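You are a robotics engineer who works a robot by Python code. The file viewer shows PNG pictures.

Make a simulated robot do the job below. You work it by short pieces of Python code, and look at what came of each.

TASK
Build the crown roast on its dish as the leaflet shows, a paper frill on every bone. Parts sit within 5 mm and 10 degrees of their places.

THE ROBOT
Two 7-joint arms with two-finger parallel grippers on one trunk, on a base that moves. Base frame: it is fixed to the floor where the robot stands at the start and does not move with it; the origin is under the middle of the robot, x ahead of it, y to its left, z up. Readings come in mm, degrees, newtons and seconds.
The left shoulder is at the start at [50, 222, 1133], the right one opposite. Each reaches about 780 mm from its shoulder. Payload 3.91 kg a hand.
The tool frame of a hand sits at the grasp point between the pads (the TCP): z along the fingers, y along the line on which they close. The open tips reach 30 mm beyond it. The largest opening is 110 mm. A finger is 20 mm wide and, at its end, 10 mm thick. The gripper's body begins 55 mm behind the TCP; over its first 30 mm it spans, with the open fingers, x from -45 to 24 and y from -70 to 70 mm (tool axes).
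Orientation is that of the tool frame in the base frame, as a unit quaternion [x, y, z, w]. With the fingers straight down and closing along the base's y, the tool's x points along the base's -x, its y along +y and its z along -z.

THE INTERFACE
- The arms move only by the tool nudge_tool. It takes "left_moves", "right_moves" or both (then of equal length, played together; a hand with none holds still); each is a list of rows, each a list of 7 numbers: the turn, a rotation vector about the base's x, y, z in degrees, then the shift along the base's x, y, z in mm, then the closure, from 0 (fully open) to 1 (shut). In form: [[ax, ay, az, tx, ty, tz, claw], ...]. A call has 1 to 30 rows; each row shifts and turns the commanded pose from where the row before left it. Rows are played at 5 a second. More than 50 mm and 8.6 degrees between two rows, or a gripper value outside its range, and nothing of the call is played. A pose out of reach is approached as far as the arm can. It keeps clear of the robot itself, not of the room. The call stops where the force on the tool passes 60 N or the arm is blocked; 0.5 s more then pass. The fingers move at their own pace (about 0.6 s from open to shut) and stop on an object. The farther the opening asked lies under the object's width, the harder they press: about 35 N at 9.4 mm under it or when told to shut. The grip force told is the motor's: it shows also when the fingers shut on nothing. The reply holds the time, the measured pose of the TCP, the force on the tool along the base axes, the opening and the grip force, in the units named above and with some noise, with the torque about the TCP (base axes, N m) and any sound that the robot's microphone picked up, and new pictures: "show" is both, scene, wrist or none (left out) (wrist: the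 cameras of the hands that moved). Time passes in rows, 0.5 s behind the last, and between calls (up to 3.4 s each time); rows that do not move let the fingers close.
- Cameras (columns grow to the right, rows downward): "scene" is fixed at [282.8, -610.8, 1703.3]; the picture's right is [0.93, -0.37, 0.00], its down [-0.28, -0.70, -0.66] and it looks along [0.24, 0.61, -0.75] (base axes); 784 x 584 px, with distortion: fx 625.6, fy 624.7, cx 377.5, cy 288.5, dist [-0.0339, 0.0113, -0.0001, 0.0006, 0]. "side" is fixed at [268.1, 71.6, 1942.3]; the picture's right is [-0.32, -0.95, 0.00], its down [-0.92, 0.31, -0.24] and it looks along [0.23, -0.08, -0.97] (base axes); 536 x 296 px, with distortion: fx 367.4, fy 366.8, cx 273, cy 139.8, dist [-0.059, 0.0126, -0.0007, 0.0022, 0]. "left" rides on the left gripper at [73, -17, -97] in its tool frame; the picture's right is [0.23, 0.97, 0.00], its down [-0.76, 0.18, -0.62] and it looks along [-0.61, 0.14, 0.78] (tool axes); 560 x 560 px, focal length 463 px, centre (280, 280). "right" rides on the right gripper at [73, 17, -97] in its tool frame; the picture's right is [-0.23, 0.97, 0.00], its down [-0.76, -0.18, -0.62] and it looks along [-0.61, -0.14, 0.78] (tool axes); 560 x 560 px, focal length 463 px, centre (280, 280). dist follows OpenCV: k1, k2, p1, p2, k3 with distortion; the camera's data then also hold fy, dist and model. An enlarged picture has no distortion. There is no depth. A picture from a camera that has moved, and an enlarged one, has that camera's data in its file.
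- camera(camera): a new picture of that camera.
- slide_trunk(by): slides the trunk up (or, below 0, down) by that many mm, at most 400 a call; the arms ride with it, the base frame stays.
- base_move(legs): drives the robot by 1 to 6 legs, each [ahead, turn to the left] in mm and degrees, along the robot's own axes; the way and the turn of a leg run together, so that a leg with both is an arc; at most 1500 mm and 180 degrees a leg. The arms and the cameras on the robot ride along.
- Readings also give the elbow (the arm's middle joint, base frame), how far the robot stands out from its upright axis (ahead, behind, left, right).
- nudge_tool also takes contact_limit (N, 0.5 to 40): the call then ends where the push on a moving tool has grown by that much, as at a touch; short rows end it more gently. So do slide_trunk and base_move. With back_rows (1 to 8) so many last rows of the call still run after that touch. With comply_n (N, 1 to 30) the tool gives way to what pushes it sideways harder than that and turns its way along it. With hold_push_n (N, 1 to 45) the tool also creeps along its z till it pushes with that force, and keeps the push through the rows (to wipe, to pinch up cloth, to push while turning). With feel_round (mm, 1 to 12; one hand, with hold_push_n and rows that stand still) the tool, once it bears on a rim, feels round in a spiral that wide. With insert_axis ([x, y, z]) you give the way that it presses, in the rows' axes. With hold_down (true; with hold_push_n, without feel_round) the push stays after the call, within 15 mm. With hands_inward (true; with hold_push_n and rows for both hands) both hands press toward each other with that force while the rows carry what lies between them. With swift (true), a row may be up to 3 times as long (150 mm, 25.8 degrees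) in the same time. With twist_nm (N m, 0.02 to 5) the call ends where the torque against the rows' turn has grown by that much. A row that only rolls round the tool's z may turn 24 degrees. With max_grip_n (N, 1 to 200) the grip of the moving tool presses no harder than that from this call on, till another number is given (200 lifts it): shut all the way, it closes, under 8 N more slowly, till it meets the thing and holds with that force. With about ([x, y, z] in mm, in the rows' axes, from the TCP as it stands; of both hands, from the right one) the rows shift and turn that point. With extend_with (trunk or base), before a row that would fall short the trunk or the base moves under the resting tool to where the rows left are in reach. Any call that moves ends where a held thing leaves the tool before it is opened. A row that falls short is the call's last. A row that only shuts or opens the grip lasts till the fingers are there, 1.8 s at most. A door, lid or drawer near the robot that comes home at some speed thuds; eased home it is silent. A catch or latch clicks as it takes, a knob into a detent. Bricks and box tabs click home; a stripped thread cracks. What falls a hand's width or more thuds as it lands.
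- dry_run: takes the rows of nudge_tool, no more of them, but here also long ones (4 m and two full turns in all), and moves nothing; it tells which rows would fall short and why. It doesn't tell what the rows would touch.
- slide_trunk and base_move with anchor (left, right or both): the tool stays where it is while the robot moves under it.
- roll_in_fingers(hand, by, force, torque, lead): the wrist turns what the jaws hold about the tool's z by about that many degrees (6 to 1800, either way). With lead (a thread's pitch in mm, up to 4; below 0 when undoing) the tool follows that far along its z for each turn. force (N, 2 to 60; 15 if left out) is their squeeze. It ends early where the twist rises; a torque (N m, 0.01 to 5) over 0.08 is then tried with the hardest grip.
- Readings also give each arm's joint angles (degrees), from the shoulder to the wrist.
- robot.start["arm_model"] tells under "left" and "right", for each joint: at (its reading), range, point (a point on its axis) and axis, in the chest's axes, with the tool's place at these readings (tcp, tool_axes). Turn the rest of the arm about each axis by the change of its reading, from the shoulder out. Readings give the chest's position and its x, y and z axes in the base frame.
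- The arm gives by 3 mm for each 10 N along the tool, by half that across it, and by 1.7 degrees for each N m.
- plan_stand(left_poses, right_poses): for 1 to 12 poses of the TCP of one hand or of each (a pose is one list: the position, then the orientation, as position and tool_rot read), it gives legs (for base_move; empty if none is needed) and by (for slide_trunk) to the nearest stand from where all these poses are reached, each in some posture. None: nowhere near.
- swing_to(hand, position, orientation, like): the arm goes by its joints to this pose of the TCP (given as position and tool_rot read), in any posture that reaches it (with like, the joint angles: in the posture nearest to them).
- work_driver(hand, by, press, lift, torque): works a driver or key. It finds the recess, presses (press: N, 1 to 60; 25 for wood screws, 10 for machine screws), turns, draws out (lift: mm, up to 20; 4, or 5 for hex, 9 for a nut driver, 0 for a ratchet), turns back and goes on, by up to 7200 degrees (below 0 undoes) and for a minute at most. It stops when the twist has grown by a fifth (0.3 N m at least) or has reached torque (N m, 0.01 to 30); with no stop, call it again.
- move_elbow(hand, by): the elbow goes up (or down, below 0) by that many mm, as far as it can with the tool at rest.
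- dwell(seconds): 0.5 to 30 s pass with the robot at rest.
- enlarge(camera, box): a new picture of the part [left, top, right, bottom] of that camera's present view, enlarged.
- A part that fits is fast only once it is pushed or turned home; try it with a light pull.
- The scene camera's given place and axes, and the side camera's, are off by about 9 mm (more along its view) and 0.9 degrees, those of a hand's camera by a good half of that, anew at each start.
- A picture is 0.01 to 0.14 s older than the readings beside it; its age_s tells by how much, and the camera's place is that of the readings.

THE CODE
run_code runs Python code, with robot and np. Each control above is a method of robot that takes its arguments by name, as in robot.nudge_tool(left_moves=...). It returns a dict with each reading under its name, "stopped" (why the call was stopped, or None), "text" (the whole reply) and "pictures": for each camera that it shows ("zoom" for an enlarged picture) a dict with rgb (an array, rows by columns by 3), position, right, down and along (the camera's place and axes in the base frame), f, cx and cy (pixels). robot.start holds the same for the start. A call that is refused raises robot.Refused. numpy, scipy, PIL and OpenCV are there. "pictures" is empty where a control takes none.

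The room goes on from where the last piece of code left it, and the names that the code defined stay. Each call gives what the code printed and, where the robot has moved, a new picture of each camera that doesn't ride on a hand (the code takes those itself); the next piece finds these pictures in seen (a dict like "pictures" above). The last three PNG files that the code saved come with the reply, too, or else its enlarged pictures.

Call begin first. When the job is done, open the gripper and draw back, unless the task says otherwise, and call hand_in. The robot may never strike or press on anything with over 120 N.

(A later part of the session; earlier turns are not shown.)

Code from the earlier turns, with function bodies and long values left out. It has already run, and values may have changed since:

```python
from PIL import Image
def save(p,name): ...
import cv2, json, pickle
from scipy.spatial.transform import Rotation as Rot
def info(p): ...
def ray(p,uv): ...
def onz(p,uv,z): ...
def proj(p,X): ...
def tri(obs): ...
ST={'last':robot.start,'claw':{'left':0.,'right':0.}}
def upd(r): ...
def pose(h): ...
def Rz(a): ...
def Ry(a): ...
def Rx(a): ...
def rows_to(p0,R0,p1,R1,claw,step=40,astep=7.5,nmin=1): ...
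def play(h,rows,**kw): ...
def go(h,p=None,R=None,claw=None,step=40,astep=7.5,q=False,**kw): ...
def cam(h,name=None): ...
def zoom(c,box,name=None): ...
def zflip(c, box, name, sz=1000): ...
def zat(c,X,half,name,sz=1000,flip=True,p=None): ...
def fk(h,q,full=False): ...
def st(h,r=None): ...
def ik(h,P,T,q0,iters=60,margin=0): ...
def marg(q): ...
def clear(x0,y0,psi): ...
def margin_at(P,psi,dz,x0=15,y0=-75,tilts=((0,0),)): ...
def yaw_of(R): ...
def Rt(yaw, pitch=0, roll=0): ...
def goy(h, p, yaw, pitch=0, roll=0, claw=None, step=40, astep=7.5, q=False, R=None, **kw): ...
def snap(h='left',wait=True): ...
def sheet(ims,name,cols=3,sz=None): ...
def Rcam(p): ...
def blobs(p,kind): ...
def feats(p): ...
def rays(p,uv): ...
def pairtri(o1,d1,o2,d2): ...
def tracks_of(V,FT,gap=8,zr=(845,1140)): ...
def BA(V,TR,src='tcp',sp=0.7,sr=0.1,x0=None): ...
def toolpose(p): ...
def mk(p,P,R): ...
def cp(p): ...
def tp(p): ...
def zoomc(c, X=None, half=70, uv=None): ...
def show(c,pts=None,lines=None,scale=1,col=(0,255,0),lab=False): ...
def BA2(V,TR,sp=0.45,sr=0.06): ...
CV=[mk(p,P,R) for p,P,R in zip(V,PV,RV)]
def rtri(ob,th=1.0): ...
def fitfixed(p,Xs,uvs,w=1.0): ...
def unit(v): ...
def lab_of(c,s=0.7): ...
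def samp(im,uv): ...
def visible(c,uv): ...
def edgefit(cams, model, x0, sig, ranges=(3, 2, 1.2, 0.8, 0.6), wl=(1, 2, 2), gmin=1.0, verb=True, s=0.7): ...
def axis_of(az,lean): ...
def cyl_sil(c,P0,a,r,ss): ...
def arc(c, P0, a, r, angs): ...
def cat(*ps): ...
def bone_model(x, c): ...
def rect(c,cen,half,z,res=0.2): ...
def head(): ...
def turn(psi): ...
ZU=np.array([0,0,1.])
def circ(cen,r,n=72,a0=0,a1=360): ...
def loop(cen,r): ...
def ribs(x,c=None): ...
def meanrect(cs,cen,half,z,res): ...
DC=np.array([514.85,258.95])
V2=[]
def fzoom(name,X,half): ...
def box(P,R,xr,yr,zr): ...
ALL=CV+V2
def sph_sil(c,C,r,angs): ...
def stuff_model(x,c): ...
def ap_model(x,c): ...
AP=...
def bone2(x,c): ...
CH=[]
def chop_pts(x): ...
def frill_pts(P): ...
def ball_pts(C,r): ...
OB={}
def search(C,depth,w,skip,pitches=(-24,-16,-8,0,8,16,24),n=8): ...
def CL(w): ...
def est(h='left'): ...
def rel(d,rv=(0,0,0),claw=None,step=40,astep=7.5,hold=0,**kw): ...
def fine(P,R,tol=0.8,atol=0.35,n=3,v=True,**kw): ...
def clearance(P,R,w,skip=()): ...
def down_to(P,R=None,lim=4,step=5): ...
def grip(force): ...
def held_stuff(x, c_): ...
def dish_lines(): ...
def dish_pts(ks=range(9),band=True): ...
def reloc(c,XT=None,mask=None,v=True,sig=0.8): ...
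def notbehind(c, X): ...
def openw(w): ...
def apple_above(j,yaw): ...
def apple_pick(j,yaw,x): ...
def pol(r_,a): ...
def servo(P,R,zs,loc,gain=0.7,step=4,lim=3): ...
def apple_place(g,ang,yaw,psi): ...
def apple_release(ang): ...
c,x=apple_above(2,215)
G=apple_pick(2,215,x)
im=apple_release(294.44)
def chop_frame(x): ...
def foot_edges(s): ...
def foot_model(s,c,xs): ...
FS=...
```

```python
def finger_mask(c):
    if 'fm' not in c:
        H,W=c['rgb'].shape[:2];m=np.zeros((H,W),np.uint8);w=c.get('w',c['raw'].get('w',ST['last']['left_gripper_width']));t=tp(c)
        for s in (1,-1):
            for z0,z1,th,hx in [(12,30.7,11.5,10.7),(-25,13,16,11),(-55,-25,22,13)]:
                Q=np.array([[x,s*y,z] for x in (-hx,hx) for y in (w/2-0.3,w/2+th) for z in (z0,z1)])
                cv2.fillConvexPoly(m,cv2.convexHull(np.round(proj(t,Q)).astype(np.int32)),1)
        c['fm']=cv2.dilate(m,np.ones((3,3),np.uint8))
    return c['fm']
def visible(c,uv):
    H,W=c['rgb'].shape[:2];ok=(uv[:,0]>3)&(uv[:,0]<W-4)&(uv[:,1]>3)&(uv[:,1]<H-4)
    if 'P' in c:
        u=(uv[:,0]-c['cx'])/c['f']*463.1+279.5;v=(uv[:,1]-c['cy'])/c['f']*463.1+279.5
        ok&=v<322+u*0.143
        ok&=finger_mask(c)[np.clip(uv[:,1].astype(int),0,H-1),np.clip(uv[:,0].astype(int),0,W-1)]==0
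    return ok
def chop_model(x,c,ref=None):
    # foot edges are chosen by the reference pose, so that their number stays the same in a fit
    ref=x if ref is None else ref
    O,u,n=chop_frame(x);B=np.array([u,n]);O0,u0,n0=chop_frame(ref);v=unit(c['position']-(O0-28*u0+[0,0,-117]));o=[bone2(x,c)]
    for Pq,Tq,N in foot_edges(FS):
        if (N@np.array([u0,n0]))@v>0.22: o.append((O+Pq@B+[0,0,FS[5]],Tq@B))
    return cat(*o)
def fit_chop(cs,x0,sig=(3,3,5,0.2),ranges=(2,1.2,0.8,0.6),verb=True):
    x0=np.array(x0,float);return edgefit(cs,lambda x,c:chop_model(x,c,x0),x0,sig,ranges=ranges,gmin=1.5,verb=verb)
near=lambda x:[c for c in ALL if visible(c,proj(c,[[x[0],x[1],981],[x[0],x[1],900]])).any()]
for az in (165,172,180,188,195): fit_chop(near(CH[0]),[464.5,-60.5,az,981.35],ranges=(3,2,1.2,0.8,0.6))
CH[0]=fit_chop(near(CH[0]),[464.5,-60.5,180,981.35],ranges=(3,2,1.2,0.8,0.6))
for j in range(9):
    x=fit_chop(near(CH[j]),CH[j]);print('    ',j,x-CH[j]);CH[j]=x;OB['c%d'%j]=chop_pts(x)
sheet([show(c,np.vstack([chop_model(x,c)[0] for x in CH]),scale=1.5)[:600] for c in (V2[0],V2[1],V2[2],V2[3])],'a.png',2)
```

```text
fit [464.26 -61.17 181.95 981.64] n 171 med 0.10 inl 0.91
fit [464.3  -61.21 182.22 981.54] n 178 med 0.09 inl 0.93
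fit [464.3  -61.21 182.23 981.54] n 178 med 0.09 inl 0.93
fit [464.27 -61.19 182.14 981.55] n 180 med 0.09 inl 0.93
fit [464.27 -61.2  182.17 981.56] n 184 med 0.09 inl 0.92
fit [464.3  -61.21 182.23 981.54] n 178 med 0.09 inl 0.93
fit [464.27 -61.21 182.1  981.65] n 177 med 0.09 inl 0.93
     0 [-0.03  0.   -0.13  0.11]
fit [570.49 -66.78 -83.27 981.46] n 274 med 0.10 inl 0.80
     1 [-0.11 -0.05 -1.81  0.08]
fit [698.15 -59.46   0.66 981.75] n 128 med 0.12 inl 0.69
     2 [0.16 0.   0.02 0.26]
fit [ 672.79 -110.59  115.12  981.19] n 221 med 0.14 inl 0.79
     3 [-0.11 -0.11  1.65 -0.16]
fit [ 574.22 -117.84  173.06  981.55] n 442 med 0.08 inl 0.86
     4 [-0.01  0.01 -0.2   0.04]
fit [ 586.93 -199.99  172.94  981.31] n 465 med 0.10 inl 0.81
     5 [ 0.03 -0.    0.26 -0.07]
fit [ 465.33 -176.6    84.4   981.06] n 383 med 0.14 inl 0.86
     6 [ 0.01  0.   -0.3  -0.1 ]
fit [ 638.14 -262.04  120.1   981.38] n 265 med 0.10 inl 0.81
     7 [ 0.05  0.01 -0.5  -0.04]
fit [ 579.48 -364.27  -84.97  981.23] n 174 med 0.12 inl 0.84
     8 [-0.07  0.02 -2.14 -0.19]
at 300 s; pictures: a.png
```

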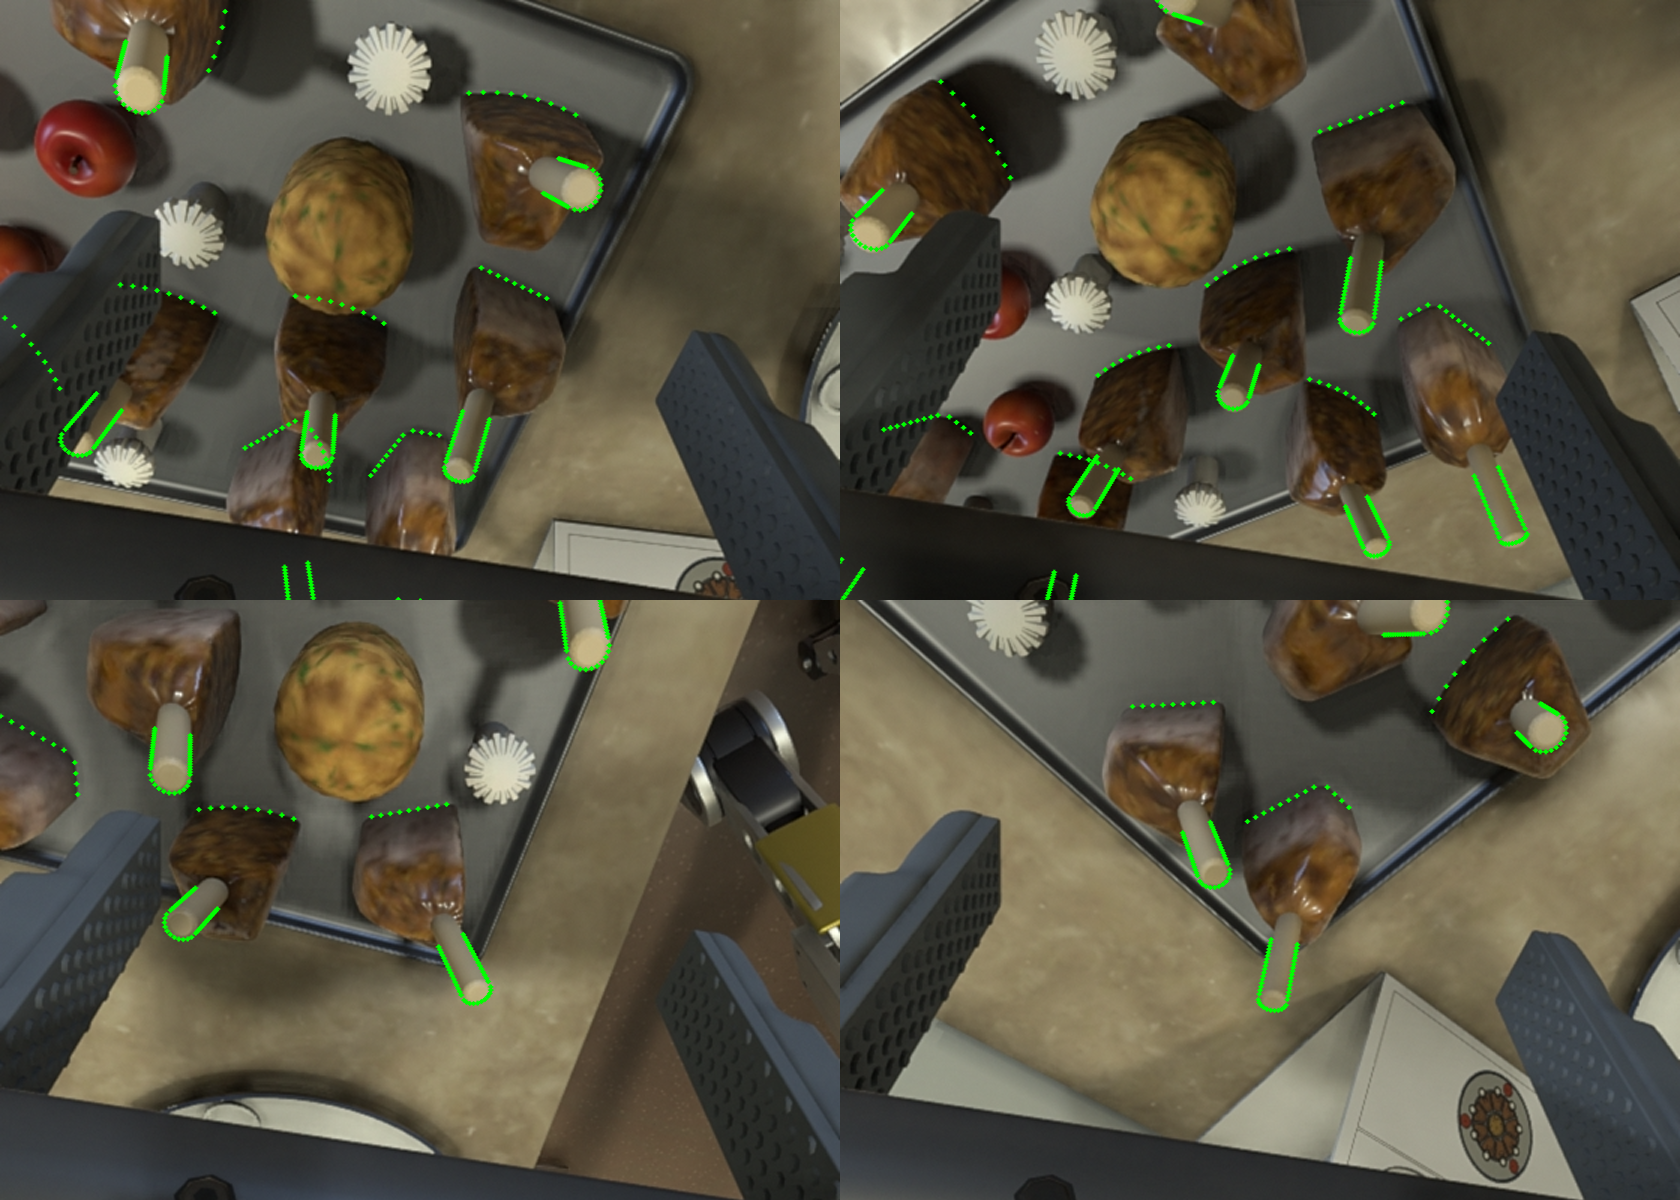

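```python
goy('left',[520,180,1070],60,claw=CL(28));r=upd(robot.slide_trunk(by=22));turn(-30)
def chop_view(x,half=110):
    c=est();O,u,n=chop_frame(x);z=zoomc(c,O-15*u+[0,0,-70],half);return c,z
def chop_approach(j,off):
    x=CH[j];O,u,n=chop_frame(x);yaw=x[2]+off;R=Rt(yaw);P=O-4*u;P[2]=979
    print('clear',clearance(P,R,28,['c%d'%j]))
    goy('left',np.r_[P[:2],1070],yaw,claw=CL(28));ims=[]
    c,z=chop_view(x)
    x=fit_chop([c,z],x,(2,2,0.7,0.3))
    for zz in (1025,1000,979):
        P=np.r_[x[:2]-4*u[:2],zz];d=P-c['P'];d[:2]*=0.7
        r=rel(d,0.5*np.degrees((R*Rot.from_matrix(c['R']).inv()).as_rotvec()),step=4.5,contact_limit=3)
        if r['stopped']: st('left');return None
        c,z=chop_view(x,130);x=fit_chop([c,z],CH[j],(2,2,0.7,0.3));print('   hand-bone (tool)',c['R'].T@(c['P']-np.r_[x[:2]-4*u[:2],zz]))
        ims.append(show(z,chop_model(x,z)[0]))
    return c,z,x,ims
c,z,x,ims=chop_approach(0,180);sheet(ims,'a.png',3)
```

```text
left t 306.4 pos [520.9, 181.4, 1072.7] yaw 60.0 z [0.0, -0.004, -1.0] F [0.2, 1.0, -0.1] w 27.6 g 0.1 q [91, 81, -83, 104, -88, 98, -76] stop: None
turn -> [18.2, -74.1, -29.6] None 
clear (48.3, 'f0', 'fing')
left t 310.3 pos [469.6, -61.7, 1070.9] yaw 2.3 z [0.004, 0.004, -1.0] F [0.3, 0.1, 0.7] w 27.6 g 0.1 q [88, 59, -83, 117, -89, 96, -90] stop: None
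fit [464.68 -61.65 182.06 981.74] n 75 med 0.04 inl 0.99
fit [463.95 -61.18 182.5  981.53] n 93 med 0.04 inl 1.00
   hand-bone (tool) [-0.97 -0.24  2.6 ]
fit [464.33 -61.17 182.31 981.3 ] n 86 med 0.07 inl 1.00
   hand-bone (tool) [-0.88  0.47 -0.64]
fit [464.41 -61.18 182.76 981.63] n 86 med 0.05 inl 0.93
   hand-bone (tool) [ 1.14 -0.82 -1.58]
at 316 s; pictures: scene, side, a.png
```

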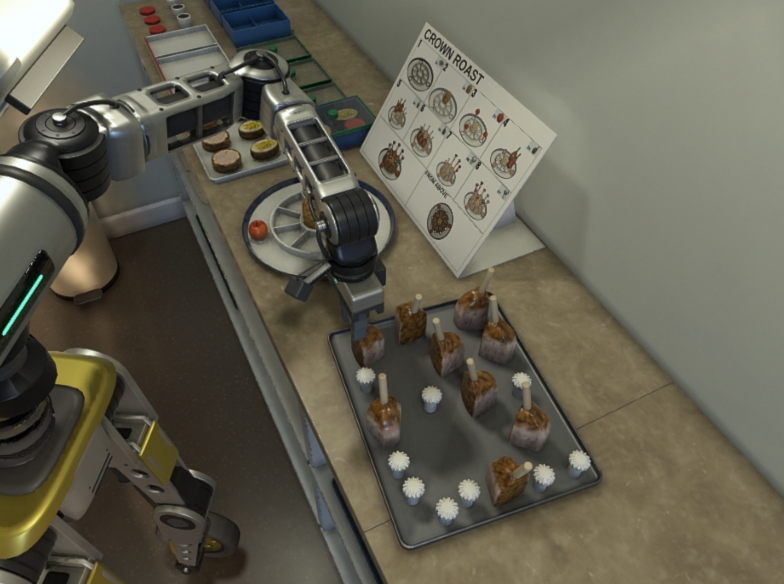

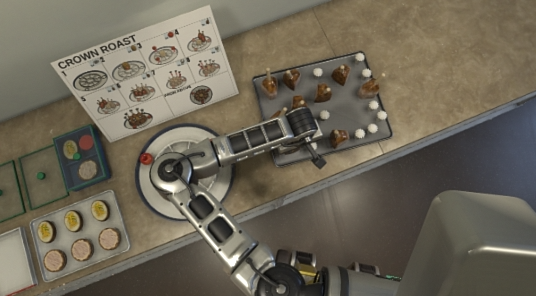

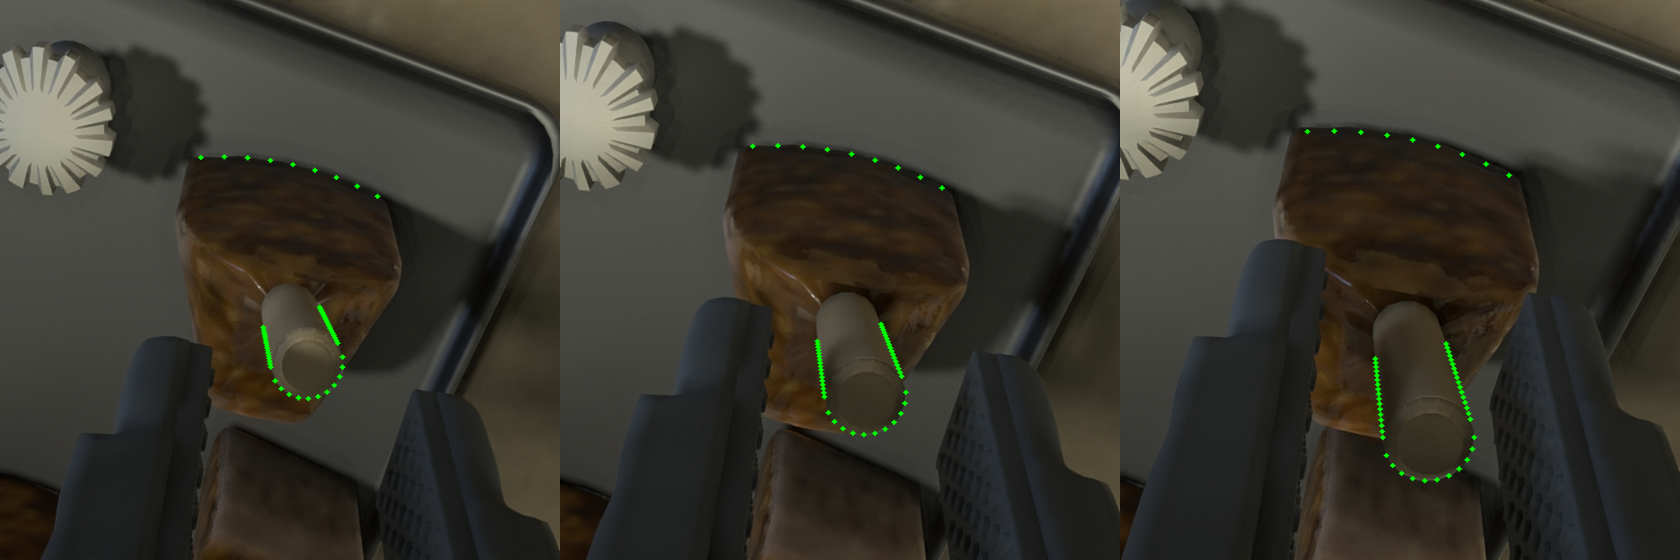

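```python
def corner_model(s,x):
    O,u,n=chop_frame(x);X=[];hs=np.array([4,9,14,19,24,29.])
    for sg in (1,-1): X.append(O+FS[2]*u+np.outer(sg*(s[0]+s[1]*(hs-4)/25),n)+np.outer(FS[5]+hs,ZU))
    X=np.vstack(X);return X,np.tile(ZU,(len(X),1))
CS=edgefit([z],lambda s,c_:corner_model(s,x),[26.4,0],[1,1],ranges=(1.5,1,0.6))
def chop_local(inner=False):
    # a function giving model edges in the chop's own frame (tip at origin, +x outward) for a camera given in that frame
    def f(cl):
        x=np.zeros(4);o=[chop_model(x,cl)]
        if not inner: o.append(corner_model(CS,x))
        return cat(*o)
    return f
def cam_in(c,Rm,t):
    q={k:c[k] for k in ('f','cx','cy')};q['position']=Rm.T@(c['position']-t)
    for k in ('right','down','along'): q[k]=Rm.T@c[k]
    return q
def inhand(cs,Rm,t,sig=(1,1,1.5,0.5,0.7,0.4),inner=False,ranges=(2,1.2,0.8,0.5)):
    # chop pose in the tool frame: rotation about the grip point and shift
    ts=[tp(c) for c in cs]
    for a,b in zip(ts,cs): a['w']=ST['last']['left_gripper_width']
    loc={id(c):chop_local(inner)(cam_in(c,Rm,t)) for c in ts};g=np.array([0,0,14.])
    def pose_(y): D=Rot.from_rotvec(np.radians(y[:3])).as_matrix();return D@Rm,D@(t-g)+g+y[3:]
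    def m(y,c): A,b=pose_(y);X,T=loc[id(c)];return X@A.T+b,T@A.T
    y=edgefit(ts,m,np.zeros(6),sig,ranges=ranges,gmin=1.2,verb=False);A,b=pose_(y)
    foot=lambda A,b:A@np.array([-25,0,-116.])+b
    print('in hand: change',y,'foot shift',foot(A,b)-foot(Rm,t),'n %d med %.2f inl %.2f'%ST['fit'])
    return A,b,show(ts[-1],m(y,ts[-1])[0])
def chop_grip(j,c,z,x,inner=False):
    O,u,n=chop_frame(x);e=(c['R'].T@(O-4*u-c['P']))[1]
    if abs(e)>0.6:
        rel(c['R'][:,1]*e*0.9,hold=1);c,z=chop_view(x,130);x=fit_chop([c,z],x,(1,1,0.3,0.3));O,u,n=chop_frame(x)
    Rm=c['R'].T@np.array([u,n,ZU]).T;t=c['R'].T@(O-c['P']);print('before grip, tip in tool',t);im0=show(z);z0=c['P'][2]
    grip(30);t[1]=0
    rel([0,0,12],step=3);rel([0,0,128],step=14,hold=1);st('left')
    c=est();z2=zoomc(tp(c),Rm@np.array([-15,0,-70])+t,130)
    A,b,im=inhand([c,z2],Rm,t,inner=inner);del OB['c%d'%j]
    return dict(A=A,b=b,z0=z0,j=j,inner=inner),[im0,im]
G,ims=chop_grip(0,c,z,x);sheet(ims,'a.png',2,800);print(G)
```

```text
fit [25.74 -0.29] n 9 med 0.09 inl 1.00
fit [464.79 -60.68 182.65 981.77] n 93 med 0.07 inl 0.99
before grip, tip in tool [ 3.78 -0.25 -1.49]
left t 317.6 pos [468.9, -60.0, 981.1] yaw 2.5 z [-0.006, -0.0, -1.0] F [-0.4, 1.5, -0.1] w 10.0 g 27.2 q [77, 59, -89, 116, -100, 84, -91] stop: None
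left t 321.4 pos [465.9, -61.6, 1121.5] yaw 2.5 z [-0.008, -0.0, -1.0] F [-0.5, 0.2, -1.5] w 10.0 g 26.2 q [96, 59, -83, 116, -81, 100, -90] stop: None
in hand: change [-0.49 -0.35  1.24 -0.06  0.15  0.05] foot shift [-0.7   0.55 -0.09] n 26 med 0.04 inl 1.00
{'A': array([[ 1.  ,  0.02,  0.01],
       [ 0.02, -1.  , -0.01],
       [ 0.01,  0.01, -1.  ]]), 'b': array([ 3.82,  0.1 , -1.42]), 'z0': np.float64(980.2755256262418), 'j': 0, 'inner': False}
at 321 s; pictures: scene, side, a.png
```

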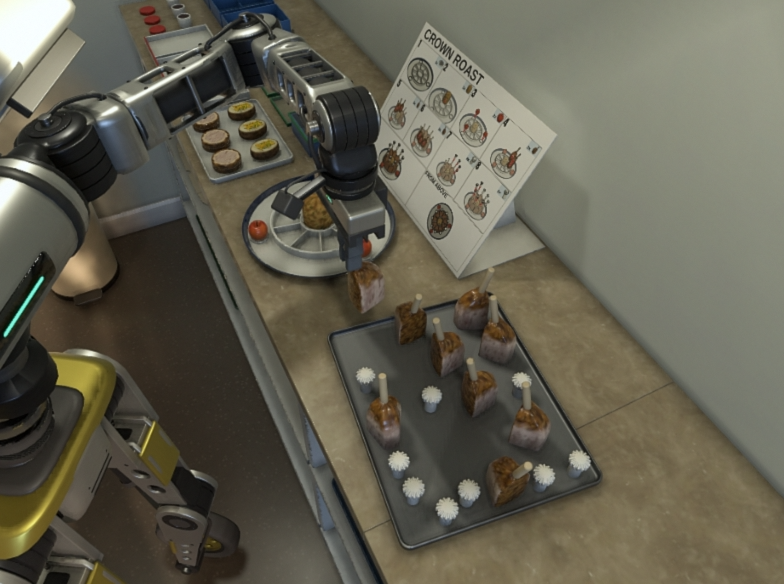

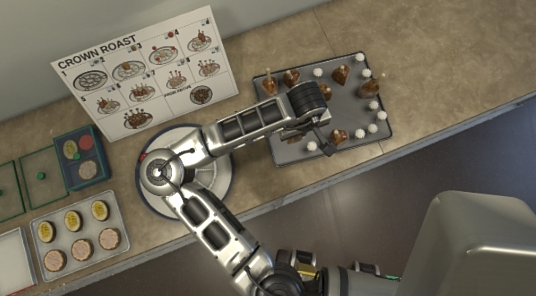

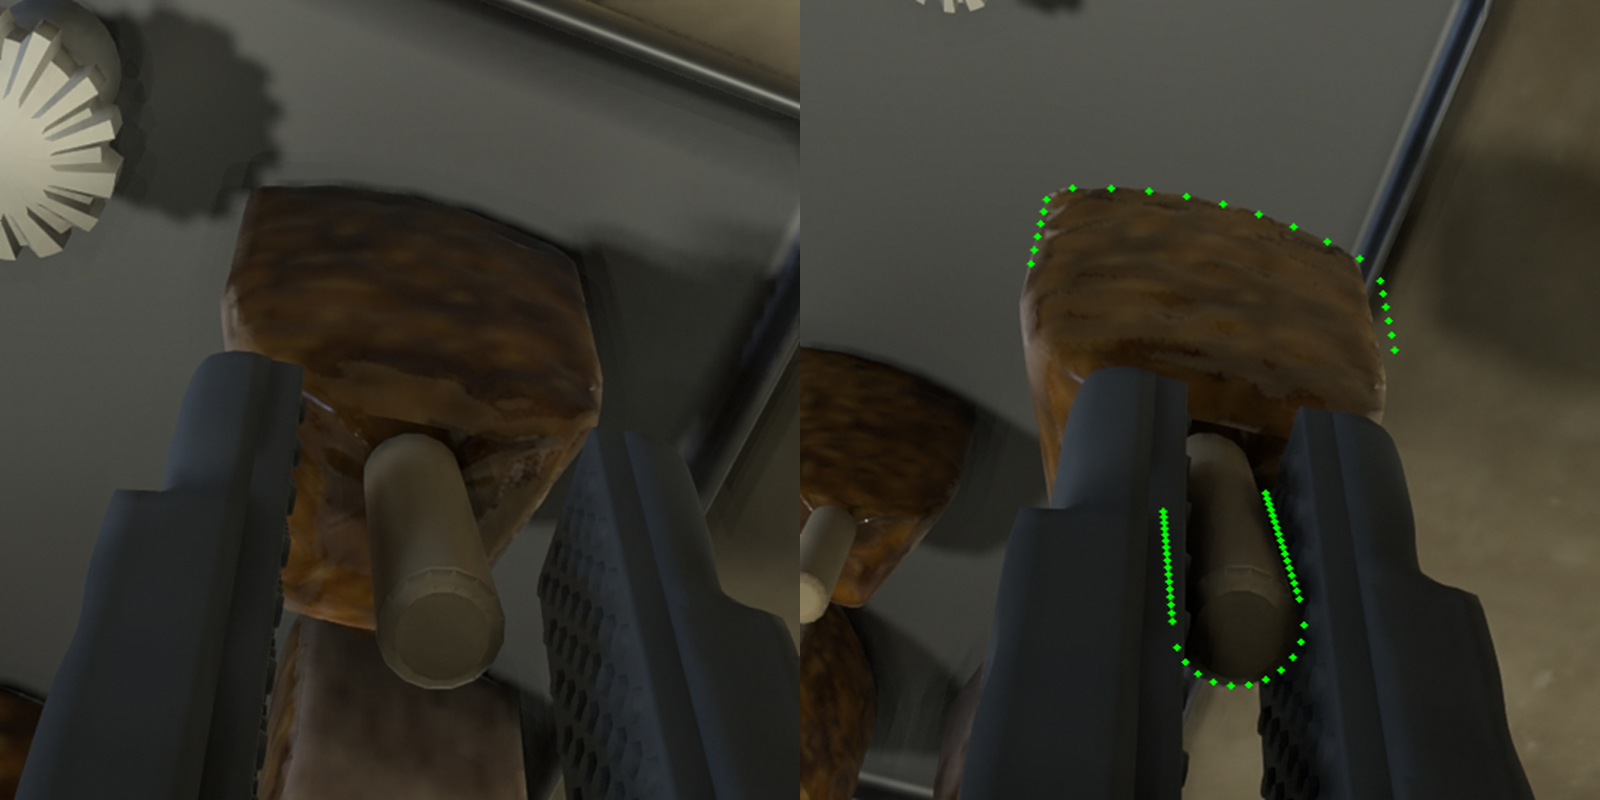

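```python
D=Rot.from_rotvec(np.radians([-0.49,-0.35,1.24])).as_matrix();Rm=D.T@G['A'];t=np.array([3.78,0,-1.49])
c=est();z2=zoomc(tp(c),Rm@np.array([-15,0,-70])+t,130);z2['w']=10
def m(s,c_):
    X,T=corner_model(s[:2],np.zeros(4));return (X+[0,s[2],0])@Rm.T+t,T@Rm.T
s=edgefit([z2],m,[24.2,0,0],[1,1,1],ranges=(1.2,0.8,0.5));CS=s[:2]
A,b,im=inhand([c,z2],Rm,t);G.update(A=A,b=b);print(np.degrees(Rot.from_matrix(A@np.diag([1,-1,-1.])).as_rotvec()),b)
sheet([im],'a.png',1,800)
```

```text
fit [23.9   0.02  0.74] n 9 med 0.03 inl 1.00
in hand: change [-0.01 -0.49  0.13  0.24 -0.6  -0.29] foot shift [-0.63 -0.63 -0.48] n 31 med 0.09 inl 1.00
[-0.25 -0.49 -0.09] [ 4.15 -0.6  -1.75]
at 321 s; pictures: a.png
```

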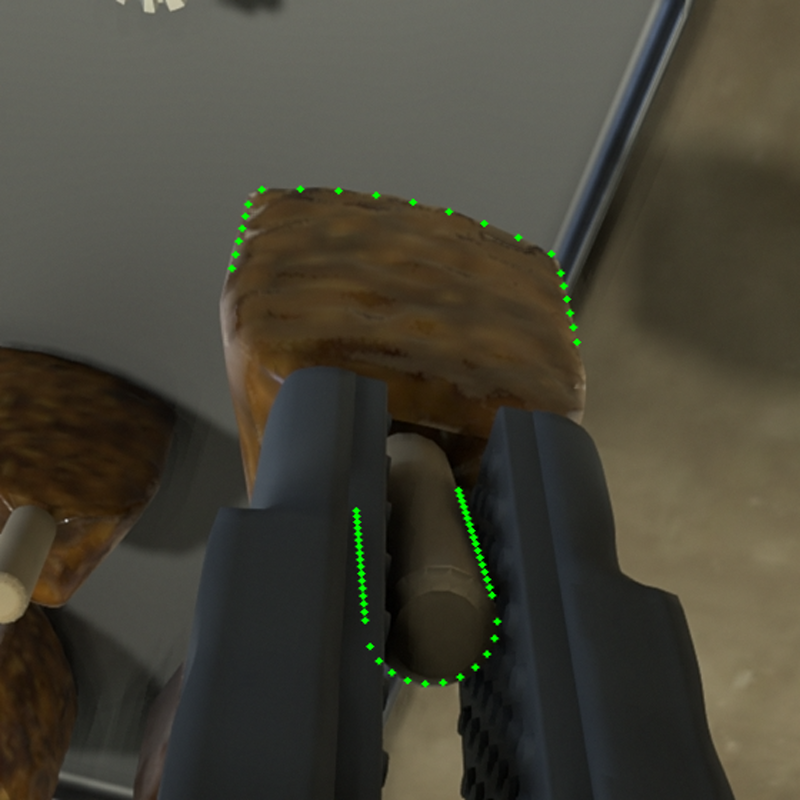

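```python
PLACED={}
for k,a in enumerate((54.44,174.44,294.44)): OB['A%d'%k]=ball_pts(np.r_[pol(116.3,a),886.3],18.5)
HELD=[None]
def occl(c,X):
    H,W=c['rgb'].shape[:2];m=np.zeros((H,W),np.uint8);cl=[]
    for k,Q in OB.items():
        if k[0]=='C': cl+=[Q[:576],Q[576:]]
        elif k[0] in 'AF': cl.append(Q)
        elif k=='S': cl.append(np.vstack([Q,Q-[0,0,28]]))
    if HELD[0] is not None: cl.append(c['P']+HELD[0]@c['R'].T)
    for Q in cl:
        Q=Q[(Q-c['position'])@c['along']>20]
        if len(Q)>3: cv2.fillConvexPoly(m,cv2.convexHull(np.round(np.clip(proj(c,Q),-3000,3000)).astype(np.int32)),1)
    m=cv2.dilate(m,np.ones((7,7),np.uint8));uv=proj(c,X)
    return m[np.clip(uv[:,1],0,H-1).astype(int),np.clip(uv[:,0],0,W-1).astype(int)]==0
def dloc(v=False):
    c=est();X,T=dish_pts();m=occl(c,X)&((X-c['position'])@c['along']>30);parts=[(X[m],T[m])]
    for x in PLACED.values():
        if not x.get('frill'): parts.append(bone2(x['x'],c))
    return reloc(c,cat(*parts),v=v,sig=0.6)
def chop_target(g,ang):
    Rm=Rz(ang).as_matrix()@g['A'].T;O=np.r_[pol(90.0,ang),985.6];return O-Rm@g['b'],Rot.from_matrix(Rm)
def foot_loop(c,g):
    Q=np.array([[FS[0],-10,-116],[FS[0],10,-116],[FS[2],24,-116],[FS[4],0,-116],[FS[2],-24,-116],[FS[0],-10,-116]]);return c['P']+(Q@g['A'].T+g['b'])@c['R'].T
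def chop_hover(g,ang,psi):
    HELD[0]=chop_pts(np.zeros(4))@g['A'].T+g['b'];turn(psi);P,R=chop_target(g,ang)
    goy('left',np.r_[P[:2],1125],None,R=R,step=30)
    c=est();z2=zoomc(tp(c),g['A']@np.array([-15,0,-70])+g['b'],130);A,b,im=inhand([c,z2],g['A'],g['b'],sig=(0.5,0.7,0.7,0.3,0.3,0.3),inner=g['inner'])
    if ST['fit'][2]>0.8: g.update(A=A,b=b)
    P,R=chop_target(g,ang);c=servo(P,R,(1085,1045,P[2]+27),dloc,step=4.5)
    if c is None: return
    z=fzoom('scene',np.r_[pol(65,ang),900],42)
    return [show(c,lines=dish_lines()+[foot_loop(c,g)],scale=1.5)[:585],show(z)]
ims=chop_hover(G,274.44,-15);sheet(ims,'a.png',2)
```

```text
turn -> [17.0, -74.7, -14.9] None 
left t 325.6 pos [521.2, 173.1, 1126.1] yaw 94.5 z [0.0, -0.008, -1.0] F [0.2, 0.2, -1.0] w 10.0 g 26.3 q [95, 70, -82, 99, -86, 102, -41] stop: None
in hand: change [ 0.35  0.01 -0.56 -0.06  0.06 -0.07] foot shift [-0.04 -0.34 -0.06] n 38 med 0.09 inl 0.92
  z 1085.7 off [-0.98 -0.02] rot [-0.02 -0.09  0.49] 115
  z 1044.0 off [ 0.54 -1.03] rot [ 0.05 -0.07 -0.01] 100
  z 1011.7 off [-0.67 -0.66] rot [ 0.05 -0.13 -0.01] 90
at 333 s; pictures: scene, side, a.png
```

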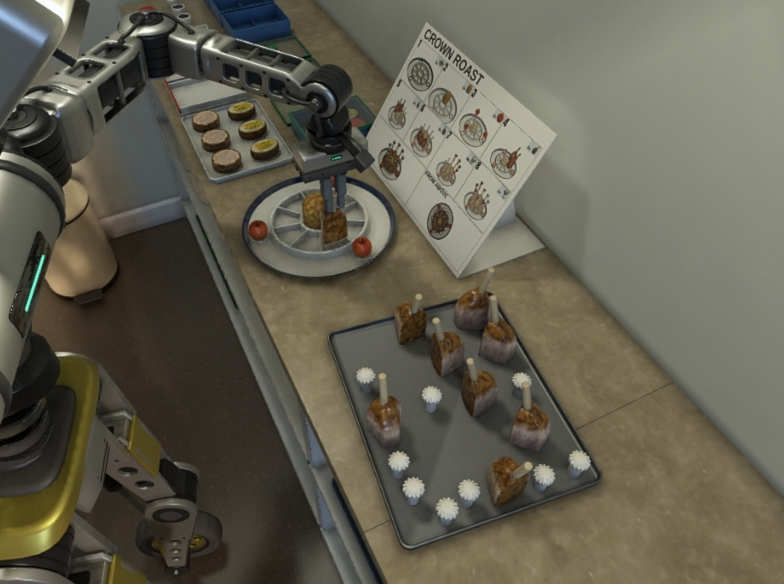

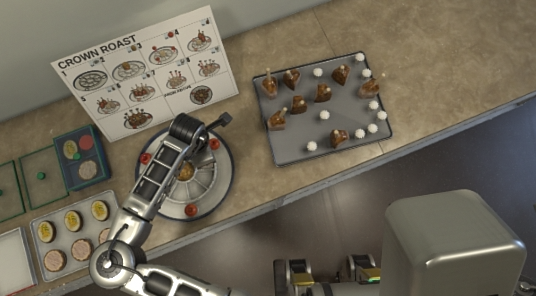

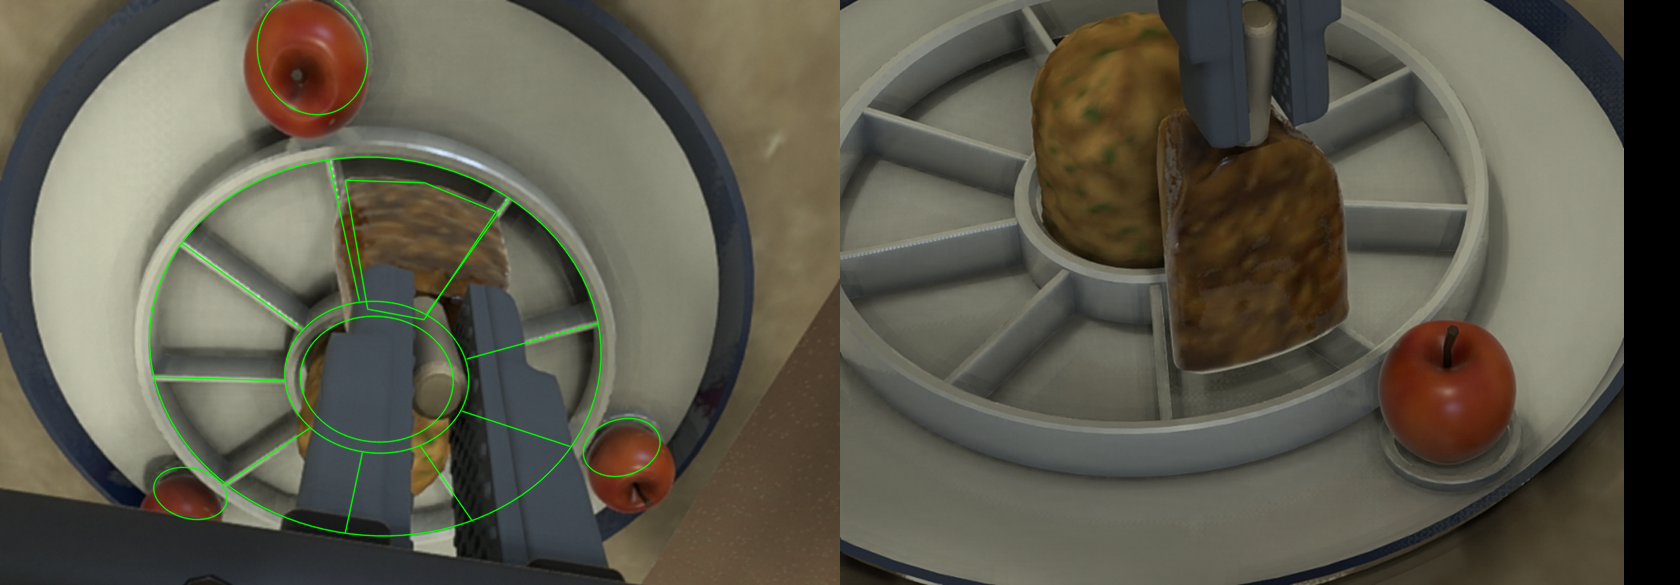

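```python
def chop_lower(g,ang):
    P,R=chop_target(g,ang);c=servo(P,R,(P[2]+20,P[2]+7),dloc,step=2.5)
    if c is None: print('EARLY TOUCH');return False
    r=rel(np.r_[0.6*(P[:2]-c['P'][:2]),-12],step=1,contact_limit=3.5);st('left')
    c=dloc();print('off',c['P']-P);ST['im']=show(c,lines=dish_lines()+[foot_loop(c,g)],scale=1.5)[:585]
    return bool(r['stopped']) and abs(c['P'][2]-P[2])<3
ok=chop_lower(G,274.44);print(ok)
z=fzoom('scene',np.r_[pol(65,274),900],42);sheet([ST['im'],show(z)],'a.png',2)
```

```text
z 1002.8 off [0.2  0.51] rot [ 0.03 -0.13 -0.01] 83
  z 990.7 off [0.72 1.03] rot [ 0.02 -0.09  0.04] 72
left t 338.0 pos [521.4, 173.2, 984.6] yaw 93.8 z [0.002, -0.007, -1.0] F [0.2, 0.4, 0.3] w 10.0 g 26.7 q [81, 70, -91, 99, -94, 81, -42] stop: stopped in row 12 (left hand): the force on the tool changed by as much as was asked; the commanded pose now lies on the row's line, as far along as the tool got
   >> stopped in row 12 (left hand): the force on the tool changed by as much as was asked; the commanded pose now lies on the row's line, as far along as the tool got
off [-0.5   0.22  0.28]
True
at 338 s; pictures: scene, side, a.png
```

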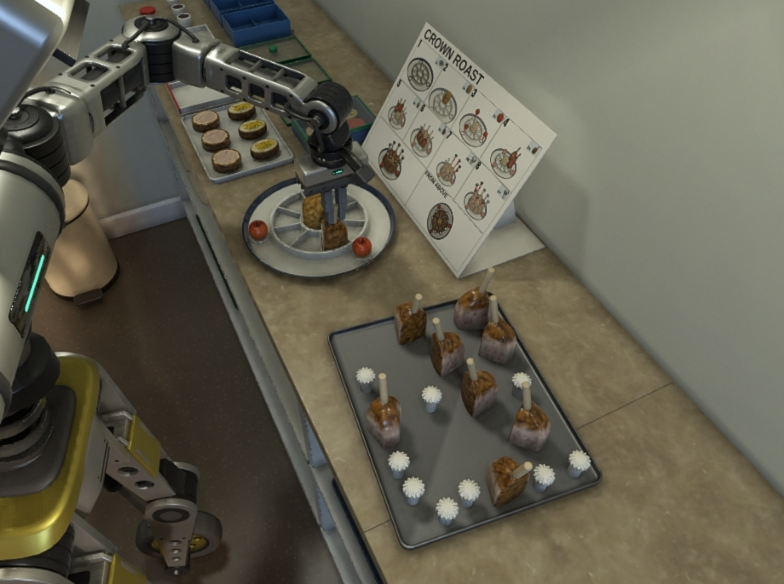

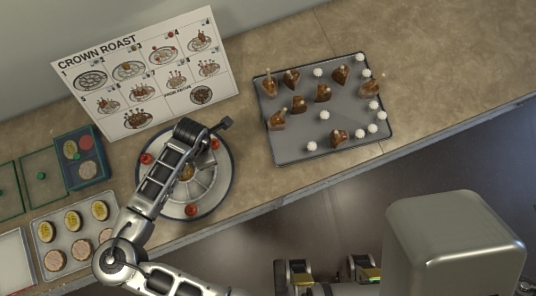

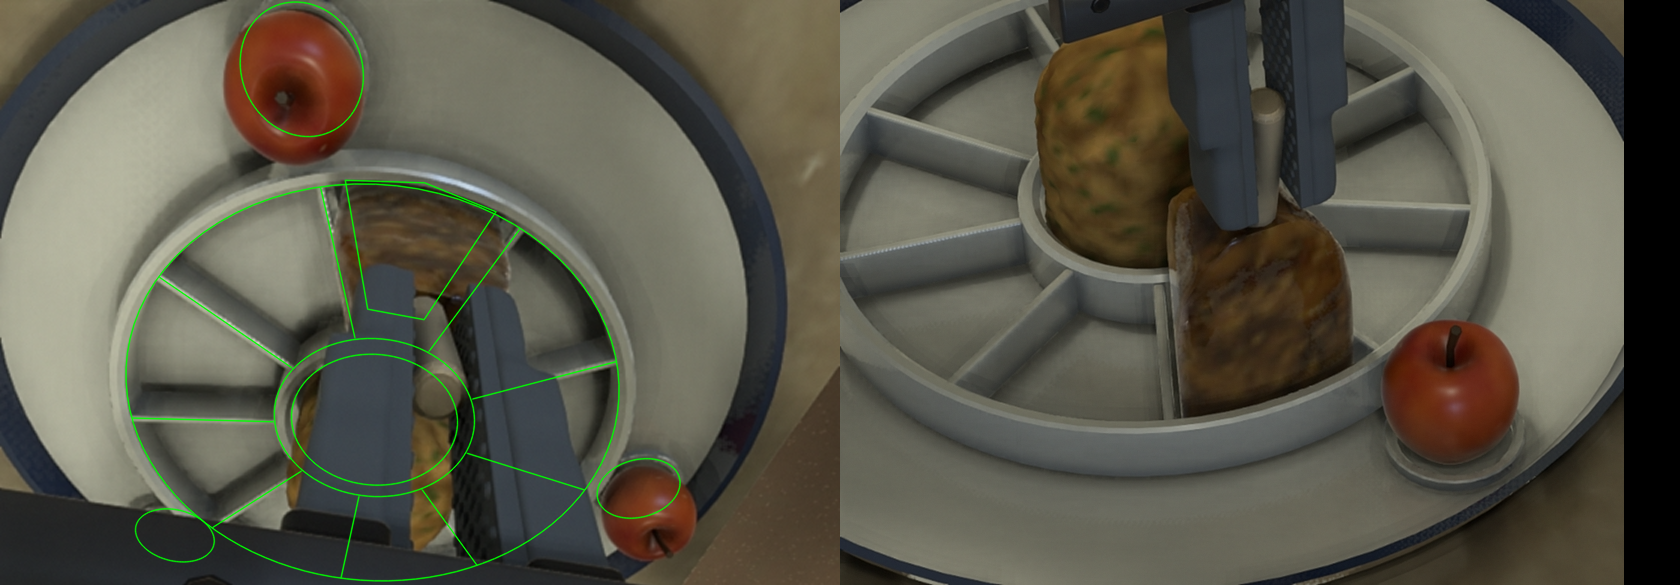

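```python
def chop_release(ang):
    openw(28);HELD[0]=None;k=int(round(((ang-274.44)%360)/40));x0=np.r_[pol(90,ang),ang,985.6];OB['C%d'%k]=chop_pts(x0)
    cs=[]
    for dz in (22,30,35):
        r=rel([0,0,dz],step=7,hold=1);c=dloc();cs+=[c,zoomc(c,np.r_[x0[:2],970],60)]
    x=edgefit(cs,bone2,x0,[2,2,2,0.5],ranges=(2,1.2,0.8,0.5),verb=False);u=np.array([np.cos(np.radians(ang)),np.sin(np.radians(ang))]);d=x[:2]-x0[:2]
    print('placed',k,'radial %.2f tang %.2f az %.1f z %.1f'%(d@u,d@[-u[1],u[0]],x[2]-ang,x[3]),ST['fit'])
    PLACED[k]=dict(x=x);OB['C%d'%k]=chop_pts(x);return cs
cs=chop_release(274.44)
ims=[]
for P,y in (([530,255,1090],270),([460,215,1080],10)):
    goy('left',P,y,claw=CL(70));c=dloc(True);z=zoomc(c,np.r_[pol(62,274.44),900],80);ims.append(show(z,bone2(PLACED[0]['x'],z)[0],lines=dish_lines()))
sheet(ims,'a.png',2,800)
```

```text
left t 338.8 pos [521.4, 173.1, 984.6] yaw 93.8 z [0.002, -0.007, -1.0] F [0.4, -0.6, 0.6] w 27.8 g 0.1 q [81, 70, -91, 99, -94, 81, -42] stop: None
placed 0 radial -0.57 tang -0.81 az -0.0 z 984.8 (221, 0.06836222073142795, 0.9909502262443439)
left t 348.1 pos [530.2, 252.3, 1090.7] yaw -89.8 z [-0.004, -0.001, -1.0] F [0.0, 0.3, 0.6] w 69.5 g 0.1 q [85, 77, -77, 93, -90, 98, 121] stop: None
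reloc [-0.1  -0.25  0.29] n 131 med 0.07 inl 0.85
left t 356.5 pos [459.3, 214.3, 1079.4] yaw 9.9 z [-0.0, 0.004, -1.0] F [-0.2, 0.5, -0.1] w 69.5 g 0.2 q [80, 85, -74, 114, -89, 96, -126] stop: None
reloc [ 0.06 -0.32  0.34] n 148 med 0.07 inl 0.99
at 357 s; pictures: scene, side, a.png
```

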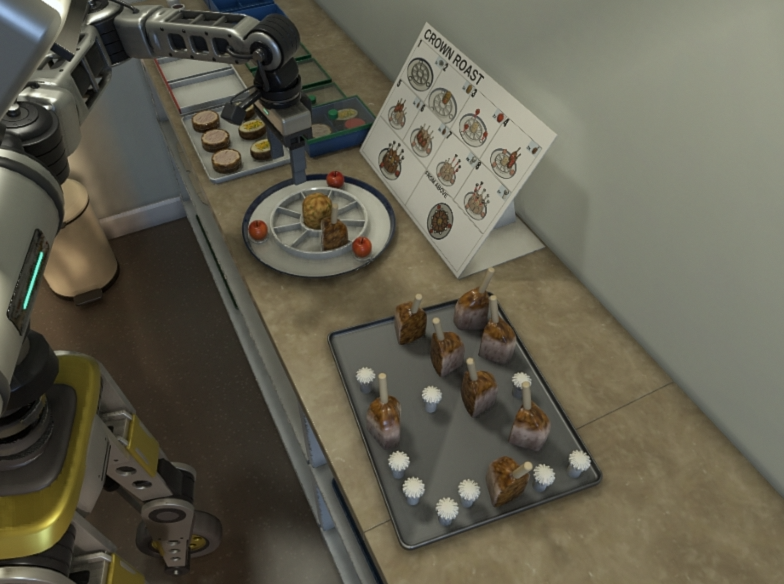

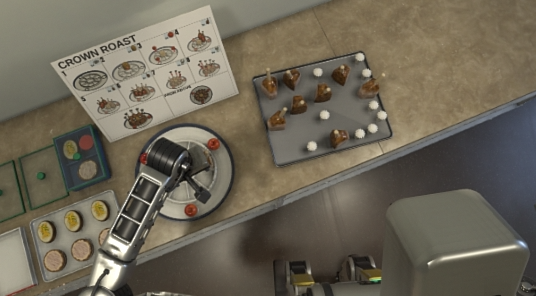

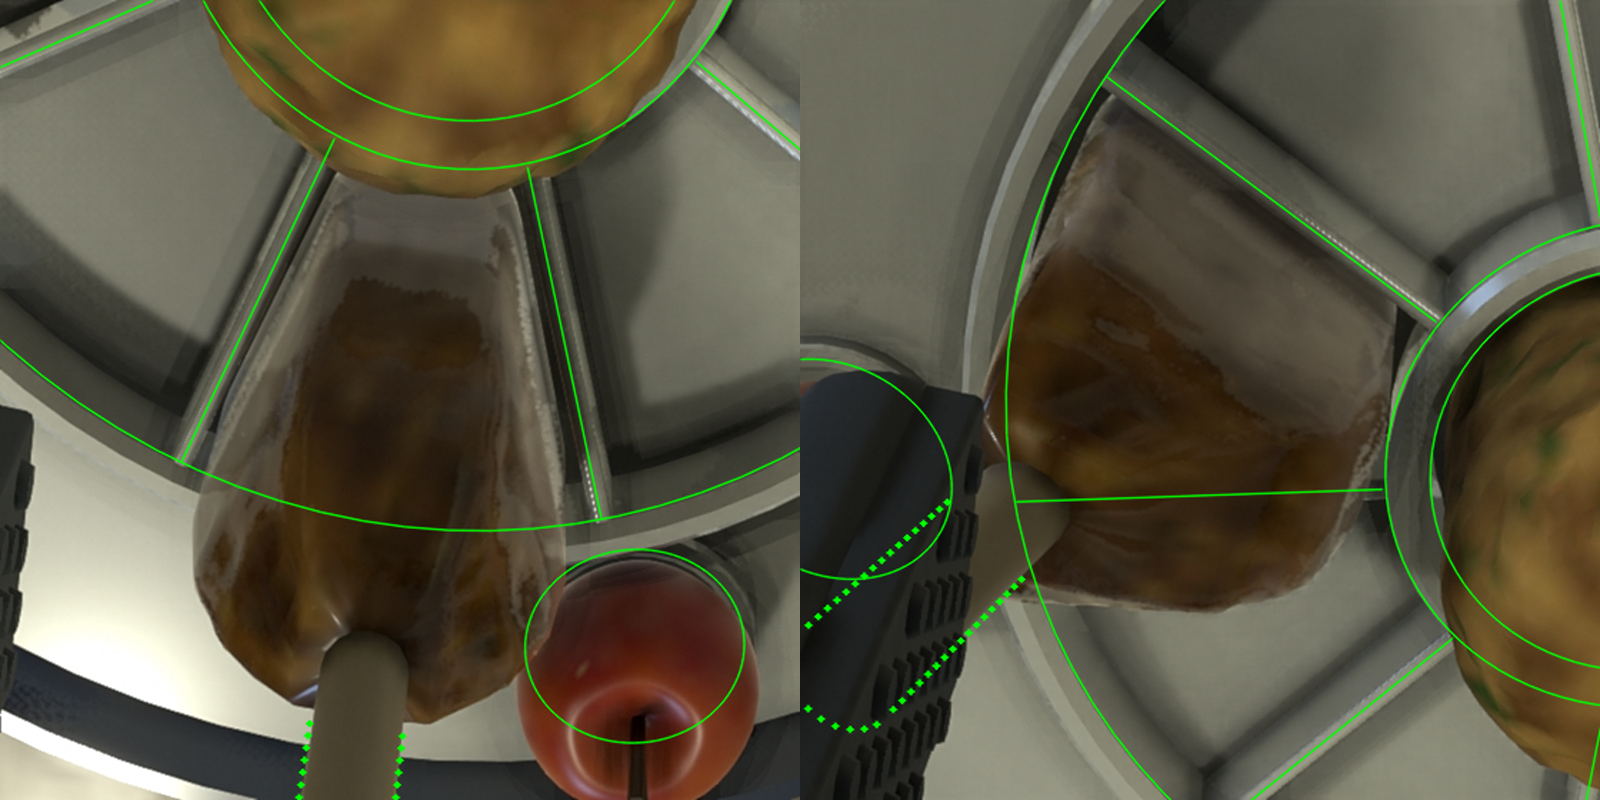

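```python
def elbow_ok():
    q=ST['last']['left_joint angles']
    if q[2]>-83: upd(robot.move_elbow(hand='left',by=float(min(45,(q[2]+90)*2.2))))
def chop_fetch(j,off,psi):
    p0,R0=pose('left');goy('left',[510,200,1100],yaw_of(R0),claw=CL(28),q=True);elbow_ok();turn(psi)
    o=chop_approach(j,off)
    if o is None: return None
    c,z,x,ims=o;G,im2=chop_grip(j,c,z,x,inner=(off==0));ST['ims']=[ims[-1],im2[1]];elbow_ok();return G
def chop_cycle(j,off,psi,ang,psi2=-15):
    global G
    G=chop_fetch(j,off,psi)
    if G is None: print('FETCH FAILED');return
    sheet(ST['ims'],'b.png',2)
    ims=chop_hover(G,ang,psi2)
    if ims is None: print('HOVER FAILED');return
    ok=chop_lower(G,ang)
    if not ok: print('NOT SEATED');sheet(ims,'a.png',2);return
    cs=chop_release(ang);z=fzoom('scene',np.r_[DC,915],62)
    sheet([show(cs[-2],bone2(PLACED[len(PLACED)-1]['x'],cs[-2])[0],lines=dish_lines(),scale=1.5)[:585],show(z)],'a.png',2)
chop_cycle(4,180,-40,314.44)
```

```text
turn -> [13.2, -74.8, -39.9] None 
clear (15.1, 'c1', 'fing')
left t 362.3 pos [577.4, -117.0, 1072.1] yaw -7.1 z [-0.0, -0.002, -1.0] F [-0.2, -0.6, -0.2] w 28.2 g 0.1 q [105, 60, -105, 95, -83, 88, -114] stop: None
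fit [ 573.41 -118.05  172.79  981.68] n 100 med 0.04 inl 1.00
fit [ 574.35 -118.24  173.05  981.84] n 97 med 0.03 inl 1.00
   hand-bone (tool) [ 0.04 -0.28  0.65]
fit [ 574.2  -118.36  172.89  981.39] n 88 med 0.04 inl 1.00
   hand-bone (tool) [ 0.29 -0.76  0.51]
fit [ 573.68 -117.68  172.97  981.54] n 72 med 0.06 inl 1.00
   hand-bone (tool) [-0.29  0.21  0.97]
before grip, tip in tool [ 4.29 -0.19 -3.51]
left t 369.4 pos [578.4, -118.5, 980.2] yaw -6.9 z [0.0, 0.004, -1.0] F [0.2, -0.2, -0.9] w 9.8 g 27.2 q [97, 59, -111, 94, -88, 75, -113] stop: None
left t 373.0 pos [577.1, -117.2, 1119.1] yaw -7.0 z [0.002, 0.002, -1.0] F [0.7, 0.1, -1.3] w 9.8 g 26.9 q [112, 59, -104, 94, -79, 94, -114] stop: None
in hand: change [-0.32 -0.13  0.15  0.26 -0.45  0.26] foot shift [0.04 0.05 0.21] n 32 med 0.05 inl 1.00
turn -> [13.4, -70.9, -15.7] None 
left t 378.6 pos [573.4, 198.9, 1126.4] yaw 135.0 z [0.001, 0.008, -1.0] F [-0.8, -0.1, -0.8] w 9.8 g 27.0 q [114, 64, -108, 84, -81, 95, -12] stop: None
in hand: change [-0.19  0.   -0.47  0.14 -0.12 -0.04] foot shift [ 0.14  0.37 -0.04] n 30 med 0.07 inl 0.90
  z 1085.9 off [0.09 0.02] rot [-0.12  0.32  0.03] 119
  z 1045.1 off [-0.21 -0.11] rot [-0.14  0.28  0.02] 105
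  z 1008.2 off [0.37 0.59] rot [ 0.1  -0.32  0.05] 80
  z 1002.7 off [-0.72  0.15] rot [ 0.08 -0.39  0.05] 84
  z 989.9 off [ 0.26 -0.49] rot [-0.04  0.01  0.08] 72
left t 390.5 pos [576.2, 197.3, 984.2] yaw 134.5 z [0.003, 0.003, -1.0] F [0.5, -0.2, -0.2] w 9.8 g 27.1 q [97, 64, -112, 84, -85, 74, -12] stop: stopped in row 11 (left hand): the force on the tool changed by as much as was asked; the commanded pose now lies on the row's line, as far along as the tool got
   >> stopped in row 11 (left hand): the force on the tool changed by as much as was asked; the commanded pose now lies on the row's line, as far along as the tool got
off [ 1.09 -0.27  1.08]
left t 391.3 pos [575.3, 196.0, 983.4] yaw 134.4 z [0.003, 0.003, -1.0] F [0.6, 0.5, 0.1] w 27.8 g 0.0 q [97, 64, -112, 84, -85, 74, -11] stop: None
placed 1 radial 0.01 tang 0.10 az 0.5 z 985.0 (240, 0.06111123971879603, 0.9916666666666667)
at 395 s; pictures: scene, side, b.png, a.png
```

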